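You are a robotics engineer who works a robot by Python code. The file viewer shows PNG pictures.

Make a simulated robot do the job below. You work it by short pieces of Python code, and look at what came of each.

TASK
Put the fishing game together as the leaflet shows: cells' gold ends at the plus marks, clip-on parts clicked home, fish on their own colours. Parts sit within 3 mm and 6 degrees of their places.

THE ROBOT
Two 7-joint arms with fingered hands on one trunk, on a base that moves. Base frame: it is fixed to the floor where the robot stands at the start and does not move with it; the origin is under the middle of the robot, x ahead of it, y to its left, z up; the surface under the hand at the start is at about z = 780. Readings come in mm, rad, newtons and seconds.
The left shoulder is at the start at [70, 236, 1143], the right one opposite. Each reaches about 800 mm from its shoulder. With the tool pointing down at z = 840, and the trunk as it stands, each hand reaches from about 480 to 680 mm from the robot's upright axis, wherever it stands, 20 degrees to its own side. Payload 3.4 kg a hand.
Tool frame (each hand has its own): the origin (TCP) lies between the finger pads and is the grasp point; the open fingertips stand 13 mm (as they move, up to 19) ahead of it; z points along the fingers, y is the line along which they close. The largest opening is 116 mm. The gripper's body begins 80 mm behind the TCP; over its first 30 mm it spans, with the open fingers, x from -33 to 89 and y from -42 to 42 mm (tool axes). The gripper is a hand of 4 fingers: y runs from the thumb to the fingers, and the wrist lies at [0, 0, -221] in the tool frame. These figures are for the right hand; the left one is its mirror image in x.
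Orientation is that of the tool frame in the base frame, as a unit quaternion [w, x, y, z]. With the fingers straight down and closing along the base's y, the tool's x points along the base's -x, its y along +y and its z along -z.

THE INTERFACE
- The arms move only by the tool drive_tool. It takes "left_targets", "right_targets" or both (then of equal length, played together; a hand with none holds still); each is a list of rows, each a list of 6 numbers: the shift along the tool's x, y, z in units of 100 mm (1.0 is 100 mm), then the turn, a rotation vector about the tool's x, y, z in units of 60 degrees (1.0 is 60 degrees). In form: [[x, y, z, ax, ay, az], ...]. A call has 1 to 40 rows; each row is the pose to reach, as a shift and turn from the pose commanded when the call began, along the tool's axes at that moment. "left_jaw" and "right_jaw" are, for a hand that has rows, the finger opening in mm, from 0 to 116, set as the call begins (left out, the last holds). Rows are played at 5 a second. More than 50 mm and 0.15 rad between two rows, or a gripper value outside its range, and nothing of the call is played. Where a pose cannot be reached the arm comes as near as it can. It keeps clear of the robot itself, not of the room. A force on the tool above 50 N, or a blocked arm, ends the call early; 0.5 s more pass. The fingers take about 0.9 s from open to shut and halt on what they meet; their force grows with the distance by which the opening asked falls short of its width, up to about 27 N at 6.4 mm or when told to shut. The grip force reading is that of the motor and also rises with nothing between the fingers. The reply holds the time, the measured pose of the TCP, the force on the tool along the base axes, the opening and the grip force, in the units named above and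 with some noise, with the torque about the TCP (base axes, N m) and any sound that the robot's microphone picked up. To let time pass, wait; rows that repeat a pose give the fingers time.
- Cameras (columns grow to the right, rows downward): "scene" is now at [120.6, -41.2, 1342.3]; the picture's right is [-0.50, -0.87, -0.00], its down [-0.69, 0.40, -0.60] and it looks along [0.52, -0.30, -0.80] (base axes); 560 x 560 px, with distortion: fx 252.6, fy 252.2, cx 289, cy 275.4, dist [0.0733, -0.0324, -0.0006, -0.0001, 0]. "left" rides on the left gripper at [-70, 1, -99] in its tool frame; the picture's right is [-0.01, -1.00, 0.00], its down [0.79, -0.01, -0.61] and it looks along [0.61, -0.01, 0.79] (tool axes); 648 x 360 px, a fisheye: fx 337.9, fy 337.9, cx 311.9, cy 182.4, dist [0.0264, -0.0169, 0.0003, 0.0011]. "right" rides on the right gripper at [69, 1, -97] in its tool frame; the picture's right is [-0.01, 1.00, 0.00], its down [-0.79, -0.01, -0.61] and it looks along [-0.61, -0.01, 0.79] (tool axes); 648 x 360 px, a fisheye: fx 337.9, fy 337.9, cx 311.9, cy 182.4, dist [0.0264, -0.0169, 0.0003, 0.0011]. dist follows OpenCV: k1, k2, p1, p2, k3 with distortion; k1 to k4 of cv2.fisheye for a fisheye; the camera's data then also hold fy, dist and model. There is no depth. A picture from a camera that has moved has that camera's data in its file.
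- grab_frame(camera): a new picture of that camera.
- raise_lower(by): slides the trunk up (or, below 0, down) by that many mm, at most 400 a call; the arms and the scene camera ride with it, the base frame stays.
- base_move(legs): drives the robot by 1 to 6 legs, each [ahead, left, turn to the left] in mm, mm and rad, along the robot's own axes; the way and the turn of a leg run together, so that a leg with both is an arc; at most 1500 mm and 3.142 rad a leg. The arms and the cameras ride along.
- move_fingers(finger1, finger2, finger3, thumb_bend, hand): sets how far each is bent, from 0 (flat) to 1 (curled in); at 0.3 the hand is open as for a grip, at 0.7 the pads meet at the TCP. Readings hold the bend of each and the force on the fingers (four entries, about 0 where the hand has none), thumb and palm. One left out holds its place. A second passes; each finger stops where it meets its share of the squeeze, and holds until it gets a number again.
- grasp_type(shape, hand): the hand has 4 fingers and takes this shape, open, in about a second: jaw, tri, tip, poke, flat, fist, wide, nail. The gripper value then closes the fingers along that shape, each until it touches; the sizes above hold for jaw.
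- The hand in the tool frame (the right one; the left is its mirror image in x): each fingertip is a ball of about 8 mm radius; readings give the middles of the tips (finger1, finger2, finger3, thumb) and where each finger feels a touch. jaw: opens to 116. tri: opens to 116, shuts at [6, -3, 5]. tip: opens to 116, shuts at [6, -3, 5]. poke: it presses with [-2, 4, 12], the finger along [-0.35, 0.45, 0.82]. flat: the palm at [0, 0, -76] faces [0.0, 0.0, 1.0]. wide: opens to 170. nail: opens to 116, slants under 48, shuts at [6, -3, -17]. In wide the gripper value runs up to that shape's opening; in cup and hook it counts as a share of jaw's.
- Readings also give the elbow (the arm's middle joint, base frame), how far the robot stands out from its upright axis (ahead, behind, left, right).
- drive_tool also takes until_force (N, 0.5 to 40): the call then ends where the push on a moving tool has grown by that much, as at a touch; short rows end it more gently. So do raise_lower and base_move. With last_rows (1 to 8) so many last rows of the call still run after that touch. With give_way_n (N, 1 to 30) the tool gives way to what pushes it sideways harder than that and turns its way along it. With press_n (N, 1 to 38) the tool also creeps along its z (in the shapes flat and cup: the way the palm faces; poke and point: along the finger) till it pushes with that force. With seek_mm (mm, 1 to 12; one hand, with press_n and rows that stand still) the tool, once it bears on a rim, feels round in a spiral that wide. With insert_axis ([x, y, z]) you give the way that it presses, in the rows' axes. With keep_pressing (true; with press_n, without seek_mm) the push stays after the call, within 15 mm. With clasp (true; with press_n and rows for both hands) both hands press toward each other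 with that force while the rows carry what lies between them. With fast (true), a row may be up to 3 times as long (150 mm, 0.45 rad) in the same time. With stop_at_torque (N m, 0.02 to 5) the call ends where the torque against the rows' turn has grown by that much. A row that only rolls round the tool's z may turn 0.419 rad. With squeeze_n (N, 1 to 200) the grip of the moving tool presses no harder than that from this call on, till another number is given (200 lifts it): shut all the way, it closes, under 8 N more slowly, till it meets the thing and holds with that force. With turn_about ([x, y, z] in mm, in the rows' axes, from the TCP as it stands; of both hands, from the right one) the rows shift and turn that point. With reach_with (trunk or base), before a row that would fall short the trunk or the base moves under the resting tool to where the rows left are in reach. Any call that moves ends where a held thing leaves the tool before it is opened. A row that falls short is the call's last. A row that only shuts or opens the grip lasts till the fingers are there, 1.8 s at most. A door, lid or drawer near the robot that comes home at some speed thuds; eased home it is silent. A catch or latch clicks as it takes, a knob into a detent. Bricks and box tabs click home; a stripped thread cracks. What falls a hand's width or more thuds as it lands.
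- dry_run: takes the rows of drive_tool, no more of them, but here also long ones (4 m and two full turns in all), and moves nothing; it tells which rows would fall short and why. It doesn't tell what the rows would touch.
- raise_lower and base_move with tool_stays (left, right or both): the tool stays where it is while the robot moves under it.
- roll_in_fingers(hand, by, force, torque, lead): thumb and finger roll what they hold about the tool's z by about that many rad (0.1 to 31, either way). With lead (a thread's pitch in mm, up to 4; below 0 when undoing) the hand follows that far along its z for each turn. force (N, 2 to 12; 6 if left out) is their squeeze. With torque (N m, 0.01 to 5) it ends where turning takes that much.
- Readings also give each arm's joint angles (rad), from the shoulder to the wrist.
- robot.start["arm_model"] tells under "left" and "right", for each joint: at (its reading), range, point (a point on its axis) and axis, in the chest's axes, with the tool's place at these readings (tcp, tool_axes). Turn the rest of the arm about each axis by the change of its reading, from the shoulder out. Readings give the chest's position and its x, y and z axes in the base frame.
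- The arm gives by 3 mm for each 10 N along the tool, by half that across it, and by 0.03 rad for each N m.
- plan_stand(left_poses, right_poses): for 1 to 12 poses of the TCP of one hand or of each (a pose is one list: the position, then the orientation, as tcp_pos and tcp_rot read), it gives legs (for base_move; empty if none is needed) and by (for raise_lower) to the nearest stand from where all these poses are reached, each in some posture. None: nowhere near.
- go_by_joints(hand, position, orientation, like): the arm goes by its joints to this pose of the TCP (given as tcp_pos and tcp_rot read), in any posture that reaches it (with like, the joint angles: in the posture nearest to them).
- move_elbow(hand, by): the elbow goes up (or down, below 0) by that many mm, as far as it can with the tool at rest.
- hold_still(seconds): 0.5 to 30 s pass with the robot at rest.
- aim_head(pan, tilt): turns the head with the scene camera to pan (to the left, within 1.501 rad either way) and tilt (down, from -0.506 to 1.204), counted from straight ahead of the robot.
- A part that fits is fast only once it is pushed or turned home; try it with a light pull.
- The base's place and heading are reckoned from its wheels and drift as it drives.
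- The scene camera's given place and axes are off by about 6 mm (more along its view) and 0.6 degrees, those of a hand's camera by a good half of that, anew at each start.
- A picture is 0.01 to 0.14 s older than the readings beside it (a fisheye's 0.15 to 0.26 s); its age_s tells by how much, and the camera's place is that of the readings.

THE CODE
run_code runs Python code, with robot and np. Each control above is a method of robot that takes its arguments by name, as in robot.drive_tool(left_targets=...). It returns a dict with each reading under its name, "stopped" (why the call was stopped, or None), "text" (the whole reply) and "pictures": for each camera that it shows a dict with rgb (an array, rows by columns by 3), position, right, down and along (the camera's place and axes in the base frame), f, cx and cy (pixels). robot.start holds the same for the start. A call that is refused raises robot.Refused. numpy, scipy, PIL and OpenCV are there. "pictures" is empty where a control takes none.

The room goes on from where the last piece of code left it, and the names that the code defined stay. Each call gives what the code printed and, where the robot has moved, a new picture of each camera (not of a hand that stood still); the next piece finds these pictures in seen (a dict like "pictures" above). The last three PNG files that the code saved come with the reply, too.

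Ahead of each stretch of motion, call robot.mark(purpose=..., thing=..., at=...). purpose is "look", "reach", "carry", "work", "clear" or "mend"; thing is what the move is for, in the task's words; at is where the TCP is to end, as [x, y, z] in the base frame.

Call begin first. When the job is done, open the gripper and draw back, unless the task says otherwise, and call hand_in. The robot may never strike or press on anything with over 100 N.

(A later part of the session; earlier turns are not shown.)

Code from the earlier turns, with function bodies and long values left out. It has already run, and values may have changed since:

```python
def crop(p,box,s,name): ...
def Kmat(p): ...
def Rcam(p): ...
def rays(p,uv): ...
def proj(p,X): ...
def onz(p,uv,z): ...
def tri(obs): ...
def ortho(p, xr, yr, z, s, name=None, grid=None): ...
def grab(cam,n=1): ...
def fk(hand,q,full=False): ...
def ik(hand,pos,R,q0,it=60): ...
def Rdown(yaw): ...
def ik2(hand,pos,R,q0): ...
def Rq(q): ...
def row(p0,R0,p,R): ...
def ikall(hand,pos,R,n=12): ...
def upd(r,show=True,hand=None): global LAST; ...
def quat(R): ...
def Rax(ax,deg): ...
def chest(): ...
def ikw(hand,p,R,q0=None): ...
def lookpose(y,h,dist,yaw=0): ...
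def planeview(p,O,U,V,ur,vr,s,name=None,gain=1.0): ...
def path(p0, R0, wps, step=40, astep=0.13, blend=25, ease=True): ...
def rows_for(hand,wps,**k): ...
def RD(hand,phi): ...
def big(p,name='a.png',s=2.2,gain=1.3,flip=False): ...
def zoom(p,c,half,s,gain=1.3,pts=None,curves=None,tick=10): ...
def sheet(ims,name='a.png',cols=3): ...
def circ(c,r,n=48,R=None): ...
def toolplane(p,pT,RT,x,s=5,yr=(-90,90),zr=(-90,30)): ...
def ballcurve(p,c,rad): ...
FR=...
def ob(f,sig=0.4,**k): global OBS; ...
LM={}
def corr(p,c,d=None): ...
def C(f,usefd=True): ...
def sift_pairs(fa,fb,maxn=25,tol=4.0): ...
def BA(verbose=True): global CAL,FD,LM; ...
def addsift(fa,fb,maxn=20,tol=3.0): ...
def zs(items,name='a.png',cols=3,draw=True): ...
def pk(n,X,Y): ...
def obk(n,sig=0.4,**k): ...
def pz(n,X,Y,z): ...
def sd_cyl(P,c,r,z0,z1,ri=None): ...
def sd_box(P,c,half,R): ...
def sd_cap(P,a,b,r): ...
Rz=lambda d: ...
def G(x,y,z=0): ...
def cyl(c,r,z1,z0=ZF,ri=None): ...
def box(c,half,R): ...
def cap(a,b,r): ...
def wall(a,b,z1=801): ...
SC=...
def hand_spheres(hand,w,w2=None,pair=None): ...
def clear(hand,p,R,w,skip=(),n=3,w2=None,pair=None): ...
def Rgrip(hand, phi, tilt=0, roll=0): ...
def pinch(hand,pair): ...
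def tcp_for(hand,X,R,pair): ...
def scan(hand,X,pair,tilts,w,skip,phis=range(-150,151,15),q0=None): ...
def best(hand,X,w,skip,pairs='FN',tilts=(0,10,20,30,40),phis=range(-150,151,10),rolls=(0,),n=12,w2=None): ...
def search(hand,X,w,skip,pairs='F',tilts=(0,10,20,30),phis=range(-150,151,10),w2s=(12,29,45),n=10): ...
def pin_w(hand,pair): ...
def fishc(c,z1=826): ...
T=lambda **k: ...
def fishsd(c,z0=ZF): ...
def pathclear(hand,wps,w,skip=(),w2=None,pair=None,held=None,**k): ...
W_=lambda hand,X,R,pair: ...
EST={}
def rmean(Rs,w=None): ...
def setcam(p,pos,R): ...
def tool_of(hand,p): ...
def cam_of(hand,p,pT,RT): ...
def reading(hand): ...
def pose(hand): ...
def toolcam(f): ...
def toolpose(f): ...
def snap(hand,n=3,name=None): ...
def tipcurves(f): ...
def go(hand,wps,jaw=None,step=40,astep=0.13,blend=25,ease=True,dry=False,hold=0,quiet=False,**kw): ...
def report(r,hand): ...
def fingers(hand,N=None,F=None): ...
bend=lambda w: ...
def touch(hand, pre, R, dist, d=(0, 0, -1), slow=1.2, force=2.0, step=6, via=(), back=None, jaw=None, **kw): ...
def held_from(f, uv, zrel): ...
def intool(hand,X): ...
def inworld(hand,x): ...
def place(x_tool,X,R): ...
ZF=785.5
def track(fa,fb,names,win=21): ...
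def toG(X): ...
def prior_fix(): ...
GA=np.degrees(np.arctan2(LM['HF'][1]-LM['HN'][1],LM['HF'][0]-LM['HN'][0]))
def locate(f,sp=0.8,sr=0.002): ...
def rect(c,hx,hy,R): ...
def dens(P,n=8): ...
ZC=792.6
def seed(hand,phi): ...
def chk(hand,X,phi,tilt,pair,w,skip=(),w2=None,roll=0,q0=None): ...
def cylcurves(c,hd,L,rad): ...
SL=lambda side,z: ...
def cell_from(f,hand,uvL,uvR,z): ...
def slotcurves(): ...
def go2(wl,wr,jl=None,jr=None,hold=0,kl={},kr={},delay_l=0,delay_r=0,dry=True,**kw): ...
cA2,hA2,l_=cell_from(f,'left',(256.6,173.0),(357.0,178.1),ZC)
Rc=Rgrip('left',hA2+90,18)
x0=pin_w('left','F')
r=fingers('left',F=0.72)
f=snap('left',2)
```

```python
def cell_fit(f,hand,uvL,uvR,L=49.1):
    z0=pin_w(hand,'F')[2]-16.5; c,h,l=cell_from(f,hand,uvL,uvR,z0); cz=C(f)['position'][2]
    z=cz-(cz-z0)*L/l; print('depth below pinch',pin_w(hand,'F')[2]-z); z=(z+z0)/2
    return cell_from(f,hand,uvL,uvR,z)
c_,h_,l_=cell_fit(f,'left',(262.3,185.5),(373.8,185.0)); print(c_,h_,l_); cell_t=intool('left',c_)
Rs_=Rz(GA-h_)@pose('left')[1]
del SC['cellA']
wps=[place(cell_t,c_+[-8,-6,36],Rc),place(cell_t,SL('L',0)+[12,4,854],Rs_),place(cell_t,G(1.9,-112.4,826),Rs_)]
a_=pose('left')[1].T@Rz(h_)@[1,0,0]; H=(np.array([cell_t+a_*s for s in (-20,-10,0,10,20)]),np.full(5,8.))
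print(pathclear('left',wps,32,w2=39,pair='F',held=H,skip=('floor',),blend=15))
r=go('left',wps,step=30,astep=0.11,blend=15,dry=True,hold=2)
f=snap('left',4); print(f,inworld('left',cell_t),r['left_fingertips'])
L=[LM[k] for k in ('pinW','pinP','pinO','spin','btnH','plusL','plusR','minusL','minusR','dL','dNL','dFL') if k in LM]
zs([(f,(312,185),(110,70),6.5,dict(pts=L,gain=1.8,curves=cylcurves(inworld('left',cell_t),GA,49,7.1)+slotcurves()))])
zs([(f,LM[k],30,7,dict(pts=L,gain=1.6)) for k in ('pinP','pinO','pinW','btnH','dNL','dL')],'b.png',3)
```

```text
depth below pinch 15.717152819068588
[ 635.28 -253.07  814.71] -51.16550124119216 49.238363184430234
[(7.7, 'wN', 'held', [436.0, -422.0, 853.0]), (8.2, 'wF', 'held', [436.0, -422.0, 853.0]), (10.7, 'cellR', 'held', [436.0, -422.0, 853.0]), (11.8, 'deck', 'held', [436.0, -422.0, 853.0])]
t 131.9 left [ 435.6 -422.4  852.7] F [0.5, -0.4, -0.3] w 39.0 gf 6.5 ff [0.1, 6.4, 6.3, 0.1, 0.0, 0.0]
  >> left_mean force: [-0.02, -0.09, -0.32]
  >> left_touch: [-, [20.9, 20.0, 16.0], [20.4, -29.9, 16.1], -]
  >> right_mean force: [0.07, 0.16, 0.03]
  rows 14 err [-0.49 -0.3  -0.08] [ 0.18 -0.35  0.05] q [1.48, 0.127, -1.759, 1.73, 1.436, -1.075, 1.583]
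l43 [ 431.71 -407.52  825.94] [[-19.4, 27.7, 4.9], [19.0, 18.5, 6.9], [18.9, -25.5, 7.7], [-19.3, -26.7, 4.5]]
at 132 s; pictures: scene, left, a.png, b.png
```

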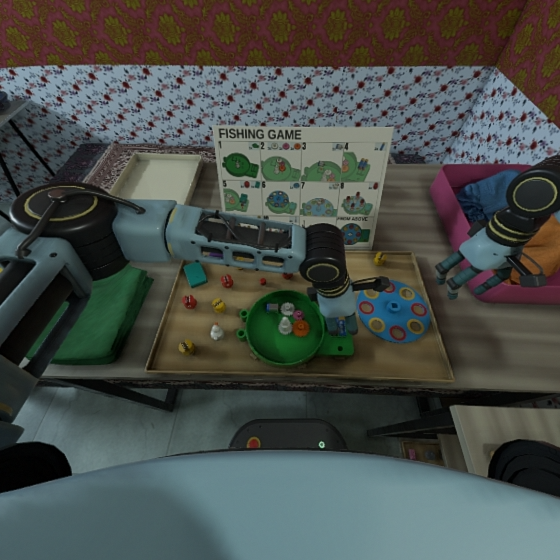

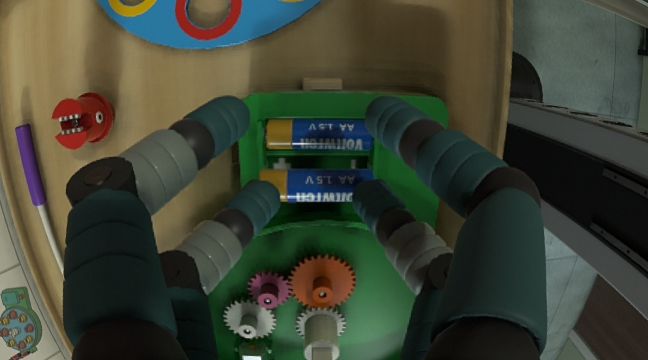

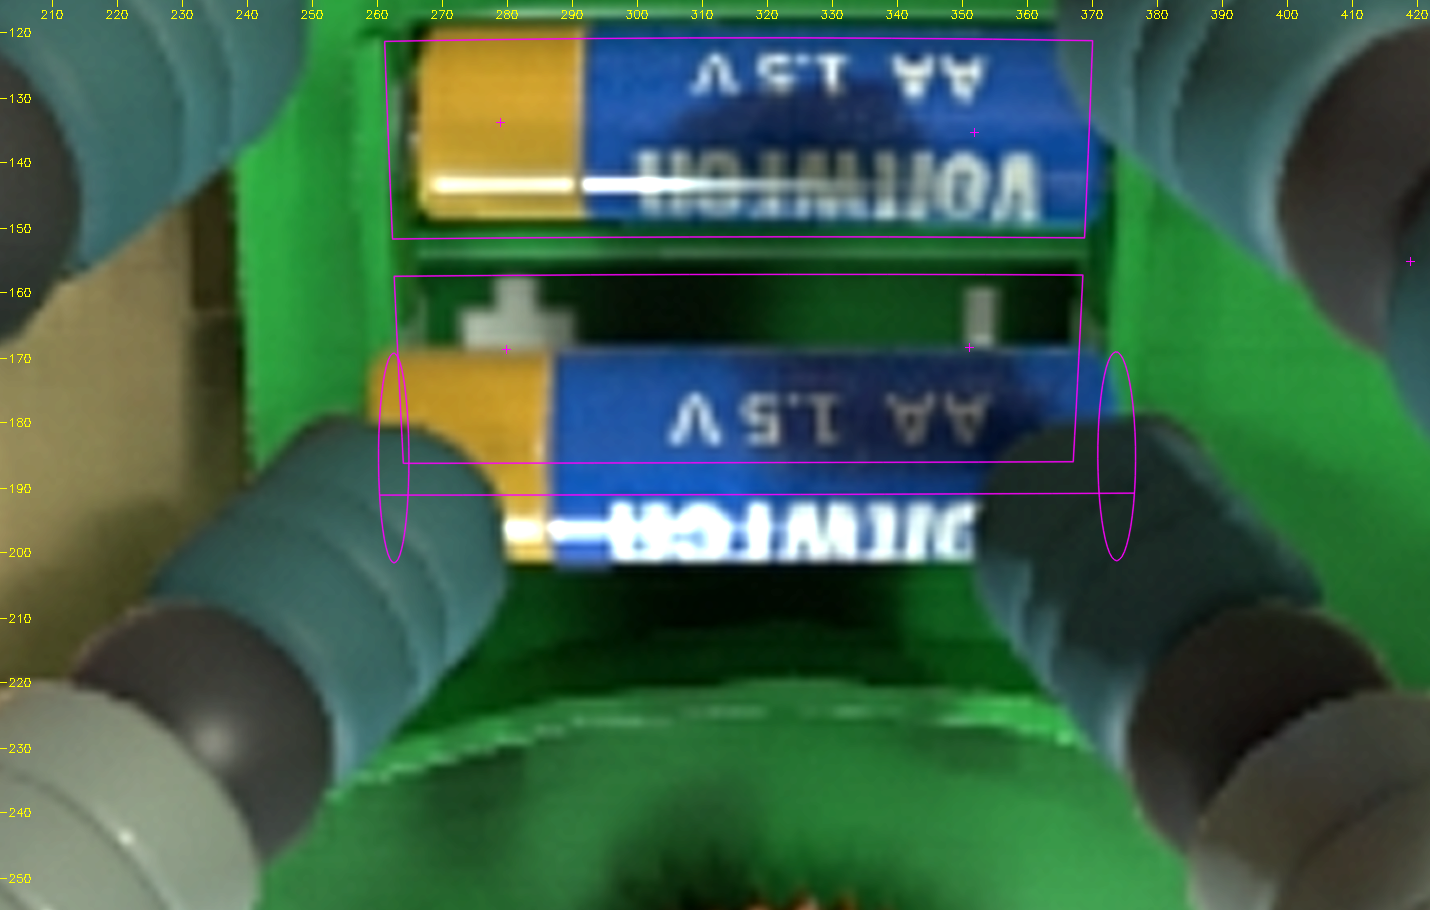

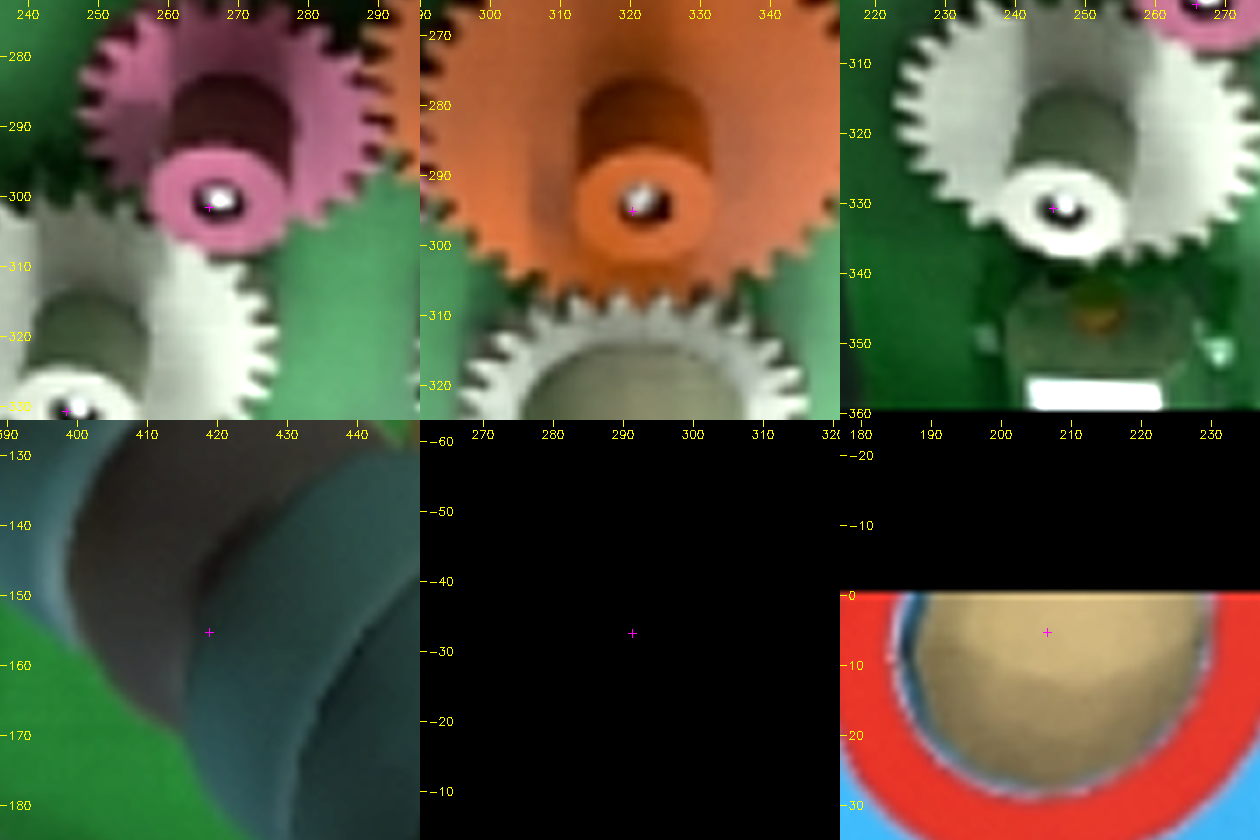

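```python
obk('a',0.6,plusL=(515,332)); obk('a',0.9,minusL=(982,336)); obk('b',0.6,pinP=(218,200),pinO=(643,202),pinW=(1063,207)); obk('b',0.9,cNR=(1219,351),cFR=(987,338))
locate(f)
c_,h_,l_=cell_fit(f,'left',(260.8,185.2),(372.2,185.0)); print(c_,h_,l_,toG(c_)); cell_t=intool('left',c_)
print('first cell',toG(cell_from(f,'left',(267.3,134),(371,134.3),807.4)[0]))
Rs2=Rz(GA-h_)@pose('left')[1]
p_,R_=place(cell_t,G(1.8,-112.4,820),Rs2)
r=touch('left',p_,Rs2,15.6,slow=1.0,force=9.0,step=2.5)
print(inworld('left',cell_t),r['left_fingertips'])
f=snap('left',3)
zs([(f,(312,185),(110,70),6.5,dict(pts=L,gain=1.8,curves=slotcurves()))])
```

```text
locate l43 [ 0.76  1.01 -0.32] [ 0.01 -0.03 -0.05] res {'plusL': [0.1, 0.7], 'minusL': [-0.3, -0.2], 'pinP': [0.1, -0.0], 'pinO': [0.0, 0.1], 'pinW': [-0.3, -0.6], 'cNR': [0.2, 0.0], 'cFR': [-0.4, -0.3]}
depth below pinch 15.934665410087518
[ 433.3  -406.55  825.56] -2.1795619480365396 49.19986419475329 [   3.22 -111.57  825.56]
first cell [   1.71 -130.82  807.4 ]
t 135.9 left [ 434.6 -421.9  834.1] F [1.5, 1.5, 6.2] w 39.0 gf 10.6 ff [0.1, 8.1, 13.4, 0.0, 0.0, 0.0]
  >> left_touch: [-, [20.8, 21.0, 16.1], [22.4, -27.5, 15.8], -]
  >> heard: snap
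  went 12.7 of 15.6 off line [-0.52  0.19  0.  ] stopped None
[ 431.74 -407.23  807.27] [[-19.4, 27.7, 4.9], [19.4, 18.6, 7.1], [18.5, -26.1, 8.4], [-19.3, -26.7, 4.5]]
at 136 s; pictures: scene, left, a.png
```

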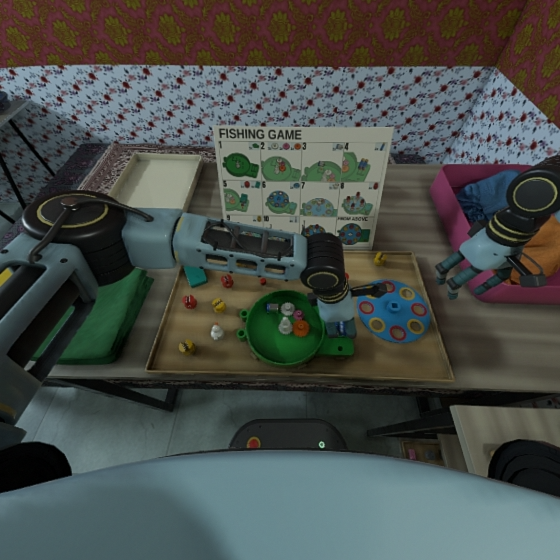

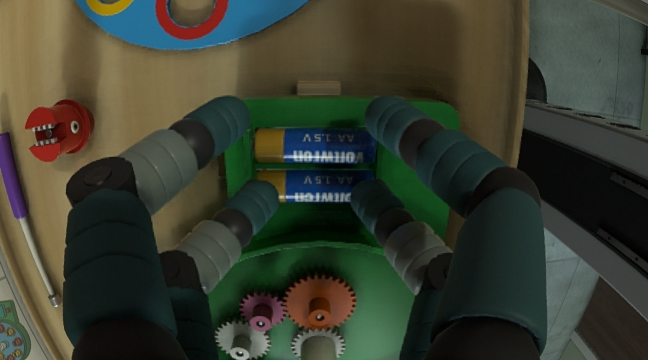

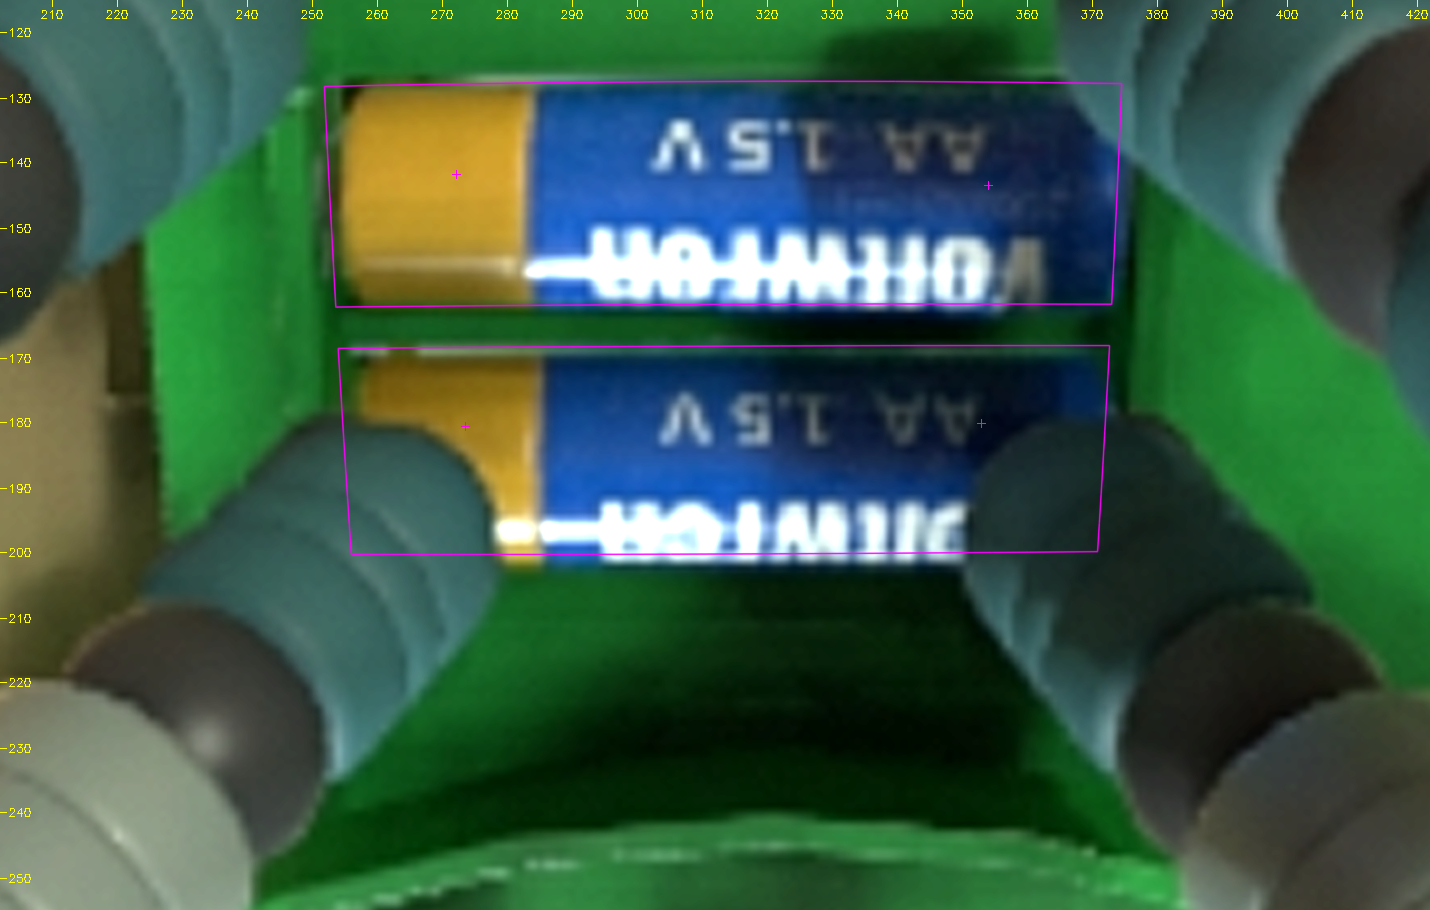

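```python
robot.mark(purpose='work',thing='cell',at=(pose('left')[0]+[0,0,2]).tolist())
EST['left']=place(cell_t,G(1.8,-112.4,804.4),Rs2)
r=go('left',[place(cell_t,G(1.8,-112.4,809.6),Rs2)],step=2.5,ease=False,hold=2)
robot.mark(purpose='clear',thing='cell',at=(pose('left')[0]+[0,0,40]).tolist())
r=fingers('left',F=0.56)
SC['cellL']=cap(G(-20,-112.4,807.4),G(25,-112.4,807.4),7.2)
bt=np.array([560,-237,795.])
zs([(ff,bt,26,10,dict(gain=1.7)) for ff in ('l39','l40','l17','l23','L2','l6')],'a.png')
cv=np.array([585,-58,795.])
zs([(ff,cv,(64,64),4,dict(gain=1.7)) for ff in ('l23','L3','l1','l41','l7','r29')],'b.png')
```

```text
t 136.6 left [ 434.7 -421.9  834. ] F [1.1, 0.0, 2.6] w 39.0 gf 9.4 ff [0.0, 6.4, 12.5, 0.0, 0.0, 0.0]
  >> left_touch: [-, [20.2, 21.3, 16.4], [21.4, -27.2, 15.8], -]
  >> stopped in row 2 (left hand): the held thing left the tool; the commanded pose is now the measured one
  rows 5 err [-0.42  0.19 -2.45] [ 0.21  0.1  -0.34] q [1.445, 0.117, -1.782, 1.705, 1.405, -1.052, 1.578]
t 137.9 left [ 436.2 -423.5  834.6] F [2.9, -0.9, 2.8] w 39.0 gf 3.4 ff [0.1, 0.1, 6.2, 0.1, 0.1, 0.1]
  >> left_mean force: [2.2, -0.32, 1.74]
  >> left_touch: [-, -, [22.7, -29.5, 16.1], -]
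  >> right_mean force: [-0.04, 0.02, 0.33]
  tips [[-19.4, 27.7, 4.9], [18.7, 26.4, 8.5], [18.7, -26.2, 7.5], [-19.3, -26.7, 4.5]] [0.57, 0.56, 0.57, 0.57]
at 138 s; pictures: scene, a.png, b.png
```

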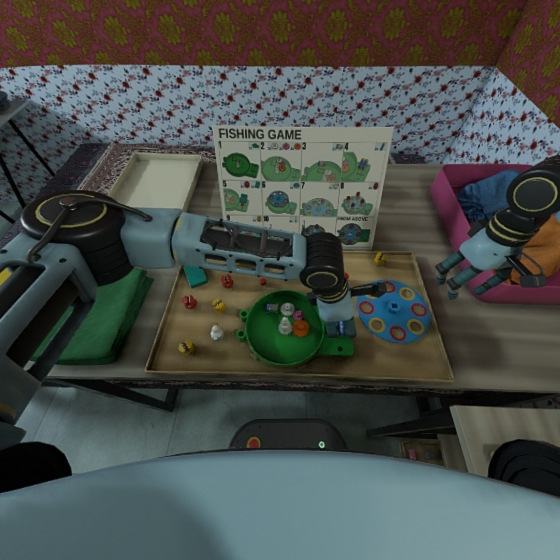

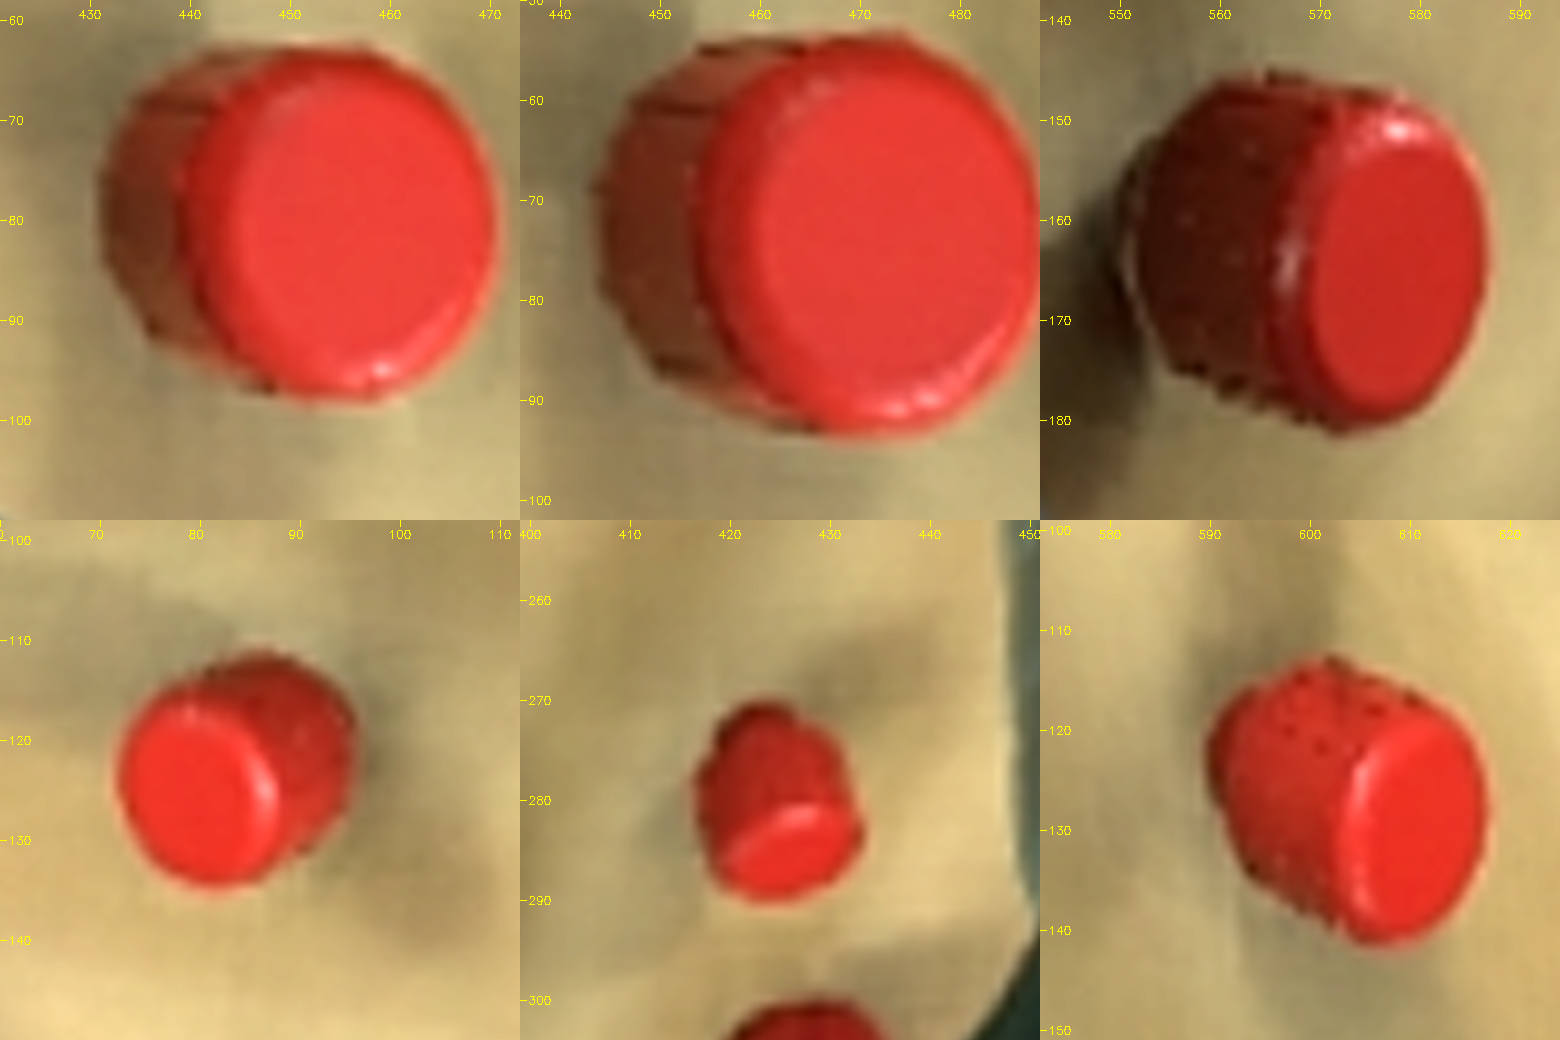

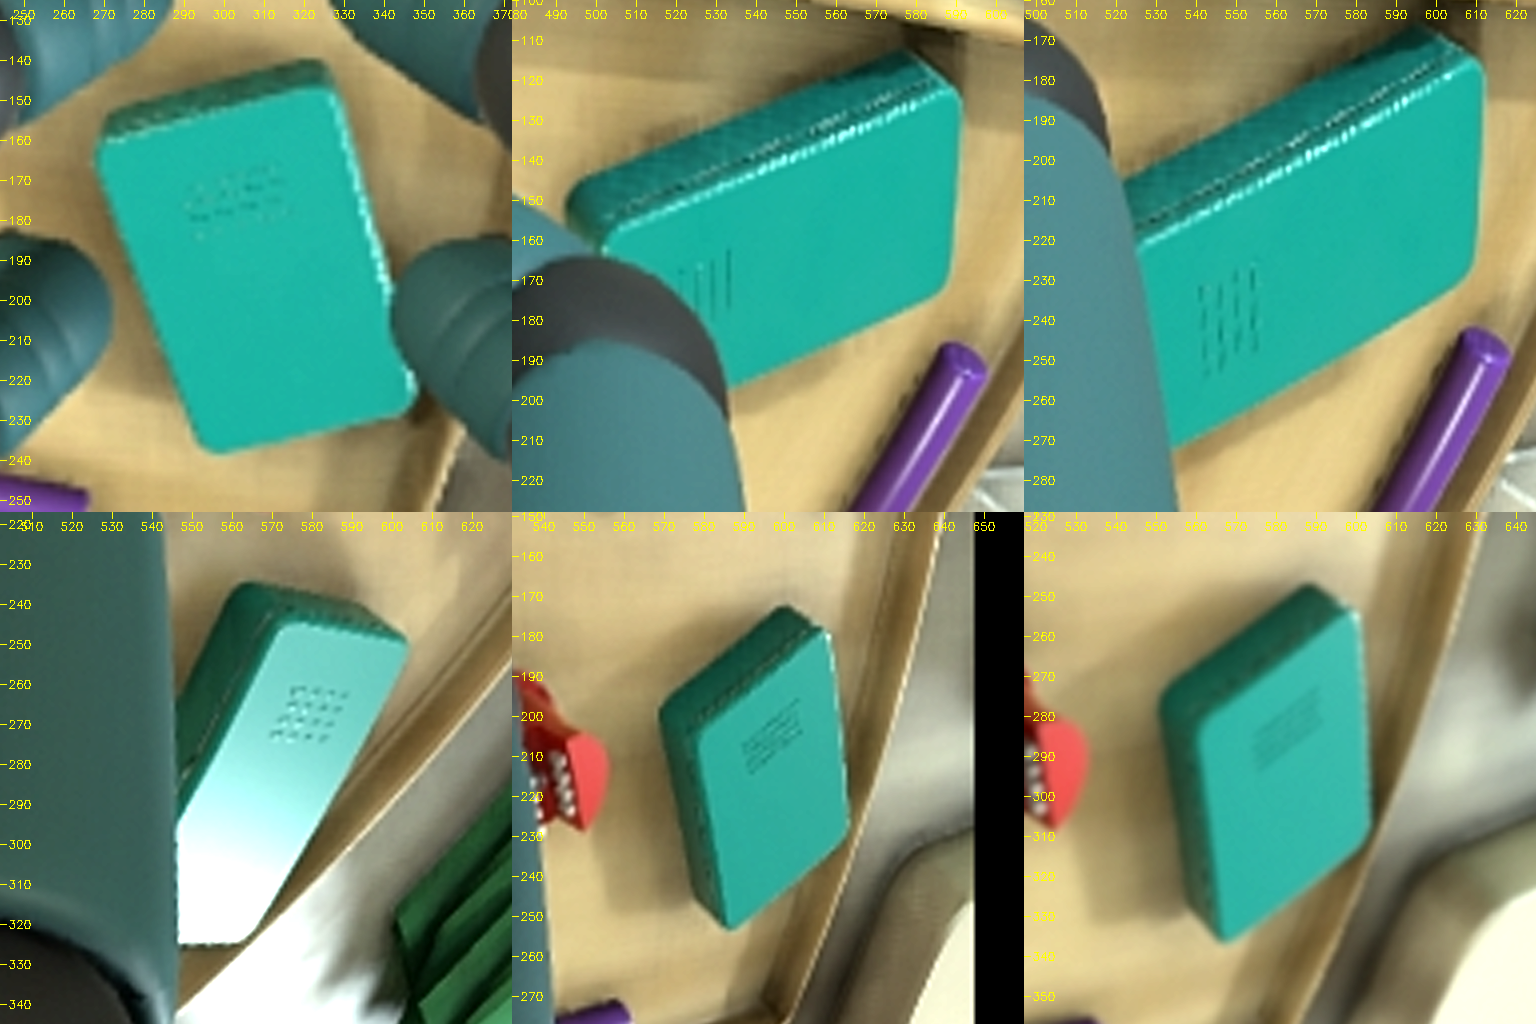

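```python
print(SC.keys()); print(FR.keys()); print(LM.keys())
s=grab('scene',4); big(s,'s.png'); l=grab('left',3); big(l,'l.png'); r_=grab('right',3); big(r_,'r.png')
```

```text
dict_keys(['floor', 'wallL', 'wallN', 'wallF', 'wallR', 'rim', 'pfloor', 'sgear', 'sp1', 'sp2', 'sp3', 'HF', 'HN', 'deck', 'duck', 'button', 'cover', 'disc', 'dhub', 'rodA', 'rodB', 'leaflet', 'shirts', 'bin', 'ltray', 'yA', 'rA', 'yB', 'rB', 'yC', 'rC', 'rD', 'yD', 'cFR', 'cNR', 'cNL', 'cFL', 'cstop', 'hW', 'dW', 'hP', 'dP', 'hO', 'dO', 'motor', 'wN', 'wF', 'cellR', 'cellL'])
dict_keys(['L1', 'L2', 'L3', 'LA', 'LB2', 'S1', 'R1', 'l1', 'S3', 'l2', 'TL', 'l3', 'l4', 'l5', 'l6', 'l7', 'l8', 'l9', 'l10', 'l11', 'l12', 'l13', 'l14', 'l15', 'l16', 'l17', 'l18', 'l19', 'l20', 'l21', 'l22', 'l23', 'r24', 'r25', 'TR', 'r26', 'r27', 'r28', 'r29', 'r30', 'r31', 'r32', 'r33', 'r34', 'r35', 'r36', 'r37', 'r38', 'l39', 'l40', 'l41', 'l42', 'l43', 'l44'])
dict_keys(['hubW', 'pinW', 'pinP', 'spin', 'HF', 'HN', 'hubP', 'eye', '_LALB20', '_LALB21', '_LALB22', '_LALB23', '_LALB24', '_LALB25', '_LALB26', '_LALB27', '_LALB28', '_LALB29', '_LALB210', '_LALB211', '_LALB212', '_LALB213', '_LALB214', '_LALB215', '_LALB216', '_LALB217', '_LALB218', '_LALB219', '_L2L30', '_L2L31', '_L2L32', '_L2L33', '_L2L34', '_L2L35', '_L2L36', '_L2L37', '_L2L38', '_L2L39', '_L2L310', '_L2L311', '_L2L312', '_L2L313', '_L2L314', '_L2L315', '_L2L316', '_L2L317', '_L2L318', '_L2L319', 'pinO', 'btnH', 'plusL', 'plusR', 'dhub', 'dL', 'dNL', 'dN', 'dNR', 'dR', 'dFR', 'hubO', 'cFR', 'cNR', 'cNL', 'hubW2', 'beak', 'cFL', 'bwN', 'bwF', 'fwN', 'fwF', 'padBN', 'padBF', 'mt1', 'mt2', 'minusL', 'minusR'])
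at 138 s; pictures: s.png, l.png, r.png
```

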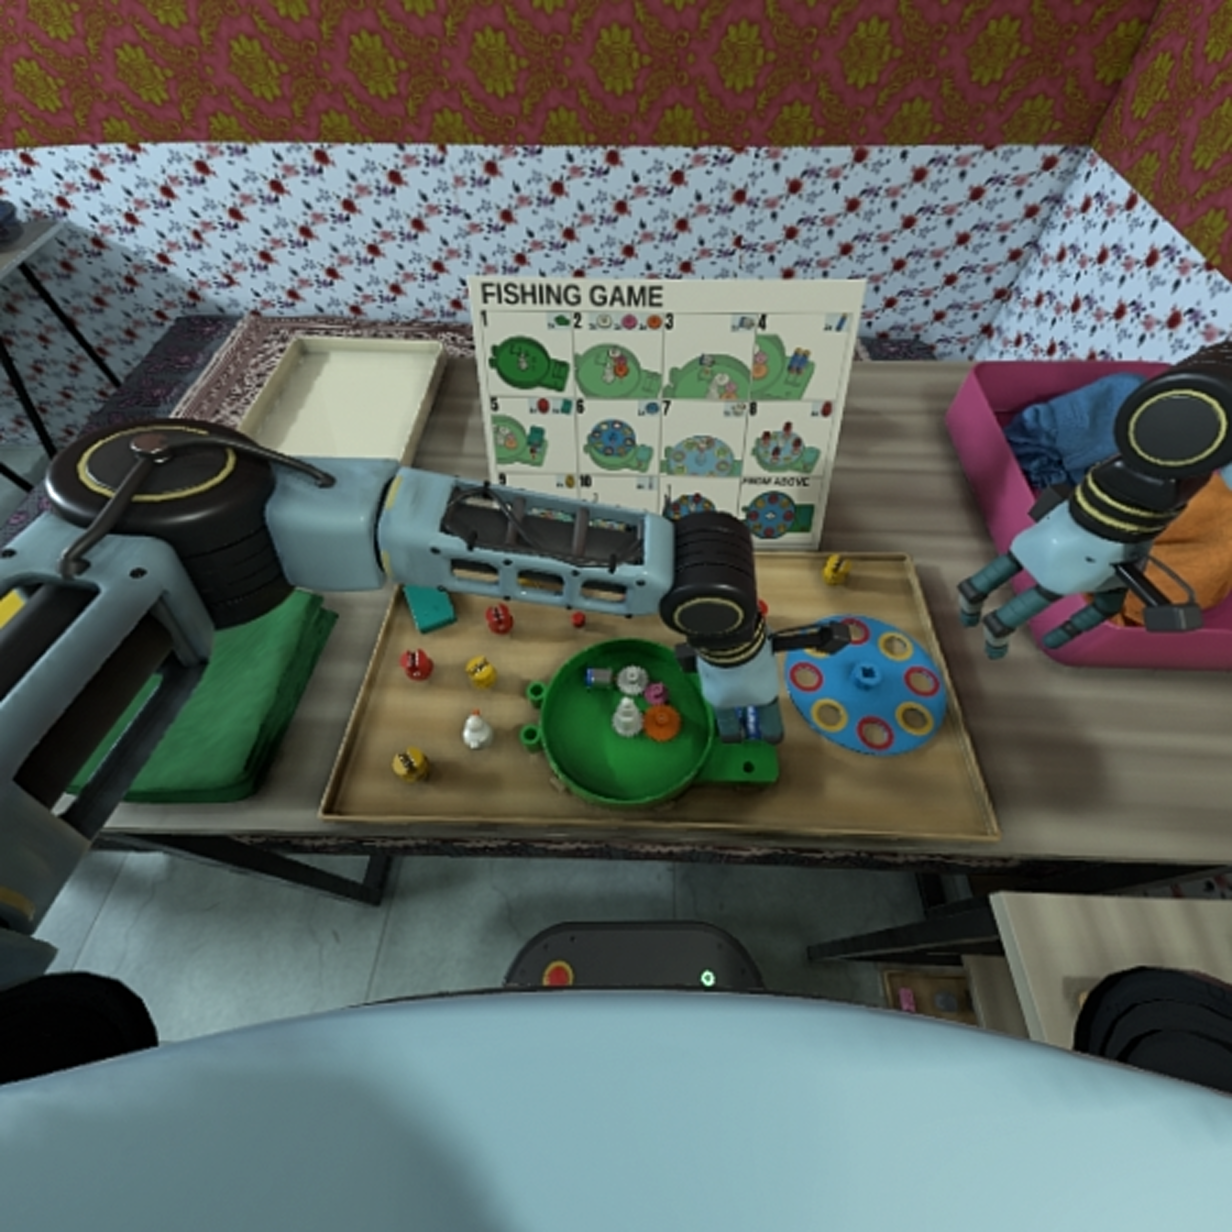

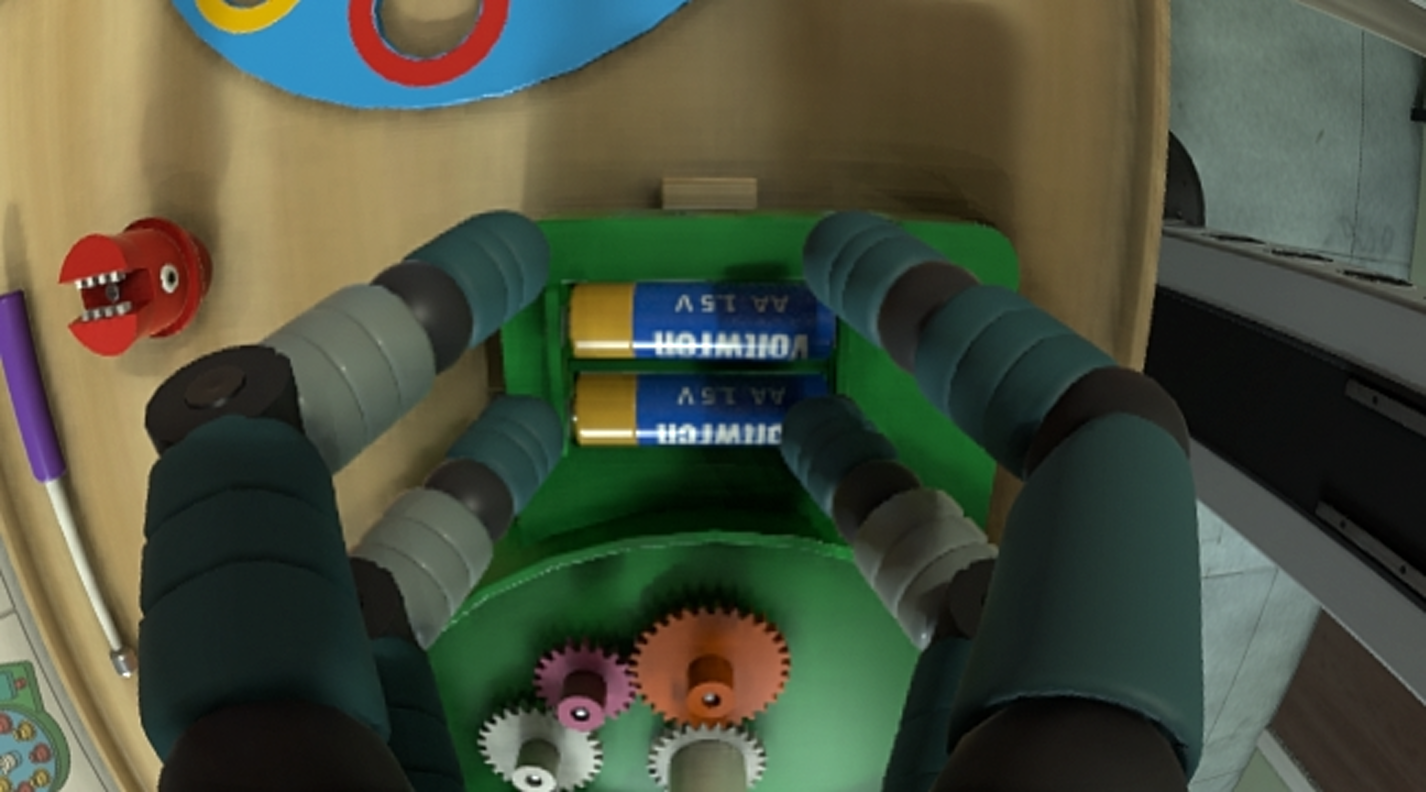

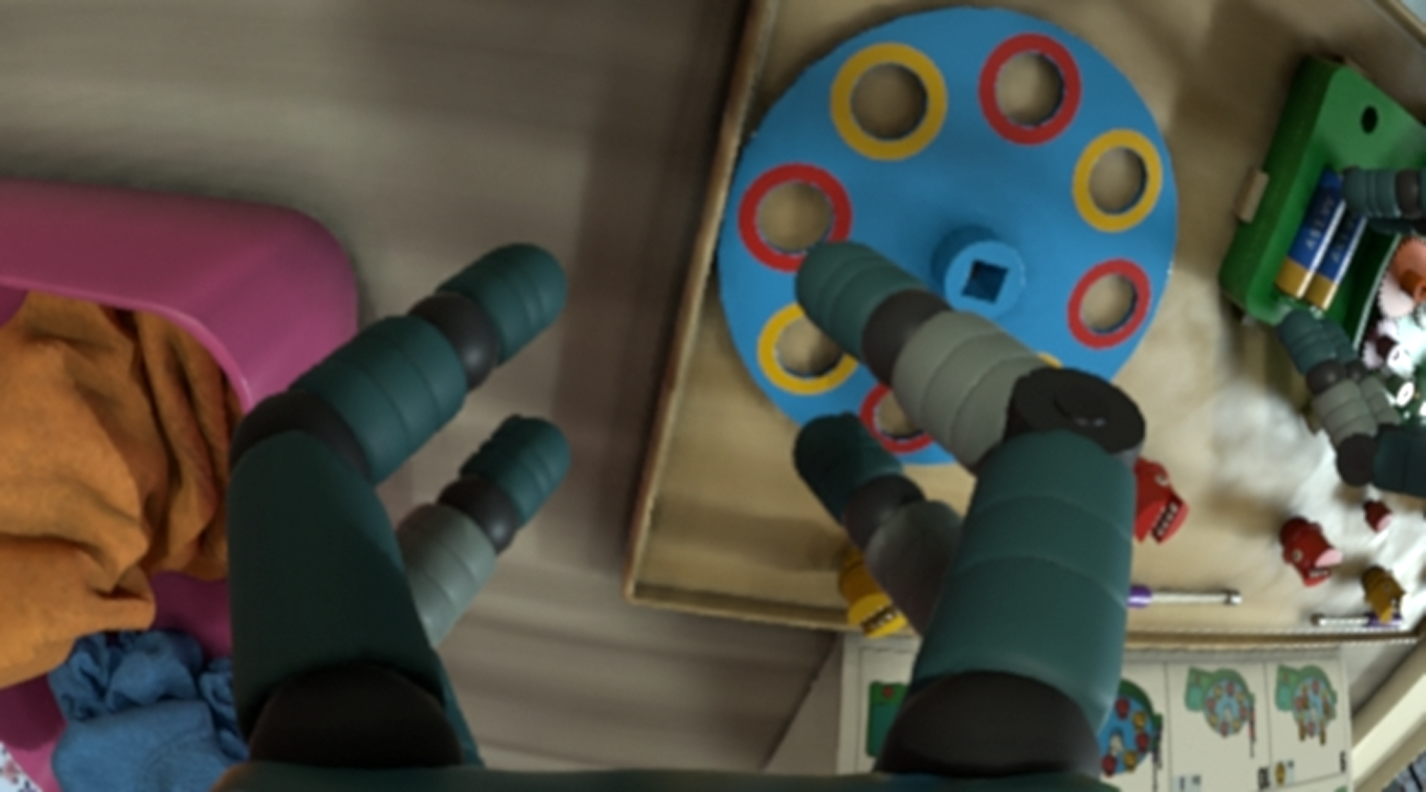

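```python
kn=np.array([560,-237,797.])
zs([(f,kn,28,9,dict(gain=1.4)) for f in ['l39','l40','l17','l23','L2','l6']],'a.png',3)
for f in ['l39','l40','l17','l23','L2','l6']: print(f,C(f)['position'],np.linalg.norm(C(f)['position']-kn))
```

```text
l39 [ 599.23 -289.36  948.55] 165.06730541086364
l40 [ 599.75 -286.73  929.5 ] 147.00190326595154
l17 [ 444.46 -294.34  929.63] 185.0073252947603
l23 [ 469.73  -77.88 1012.92] 283.0018598312635
L2 [438.96  38.74 995.61] 360.73425529684624
l6 [490.41 -58.82 958.57] 250.3885013213969
at 138 s; pictures: a.png
```

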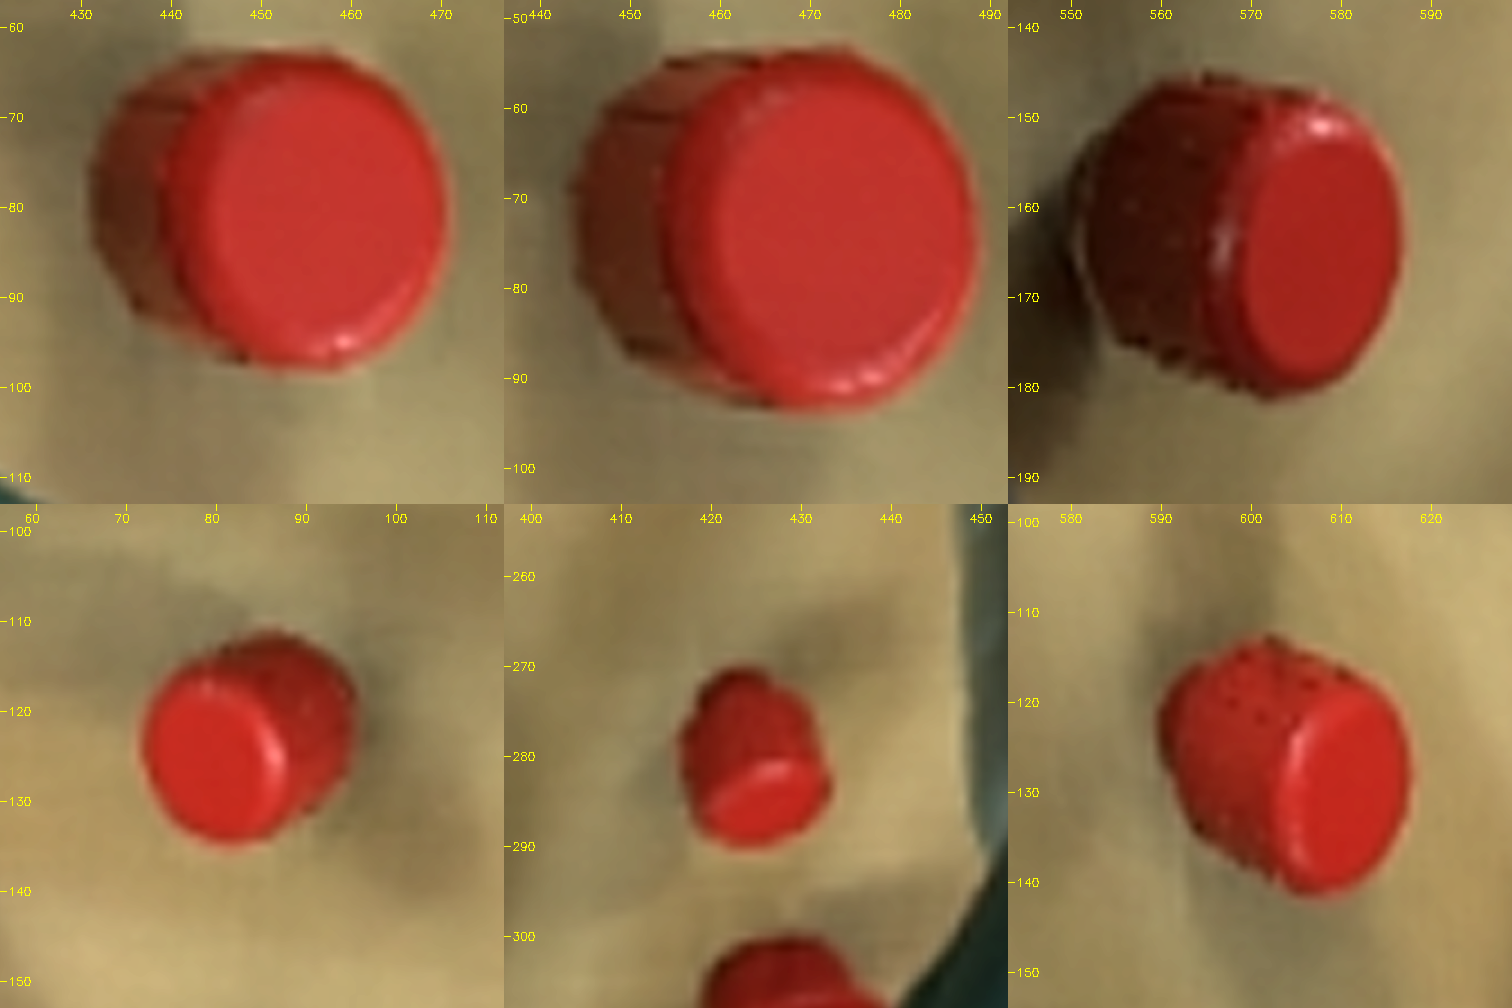

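```python
P=[(326,212),(845,232),(1321,255),(210,765),(767,809),(1355,795)]
ob_=[pk('a',*p) for p in P]
X,e=tri([(C(f),uv) for f,uv in ob_]); print(X,e)
KN=X.copy()
cv=[circ(X,6.2),circ(X-[0,0,1.5],8),circ(X-[0,0,12],8),circ([X[0],X[1],ZF],4.8)]
zs([(f,kn,28,9,dict(gain=1.7,curves=cv)) for f in ['l39','l40','l17','l23','L2','l6']],'a.png',3)
zs([(f,kn,14,18,dict(gain=1.7)) for f in ['S1','S3','L1','L3','l1','r29']],'b.png',3)
```

```text
[ 558.79 -237.4   804.67] [1.3, 0.1, 1.15, 0.78, 0.5, 2.51]
at 138 s; pictures: a.png, b.png
```

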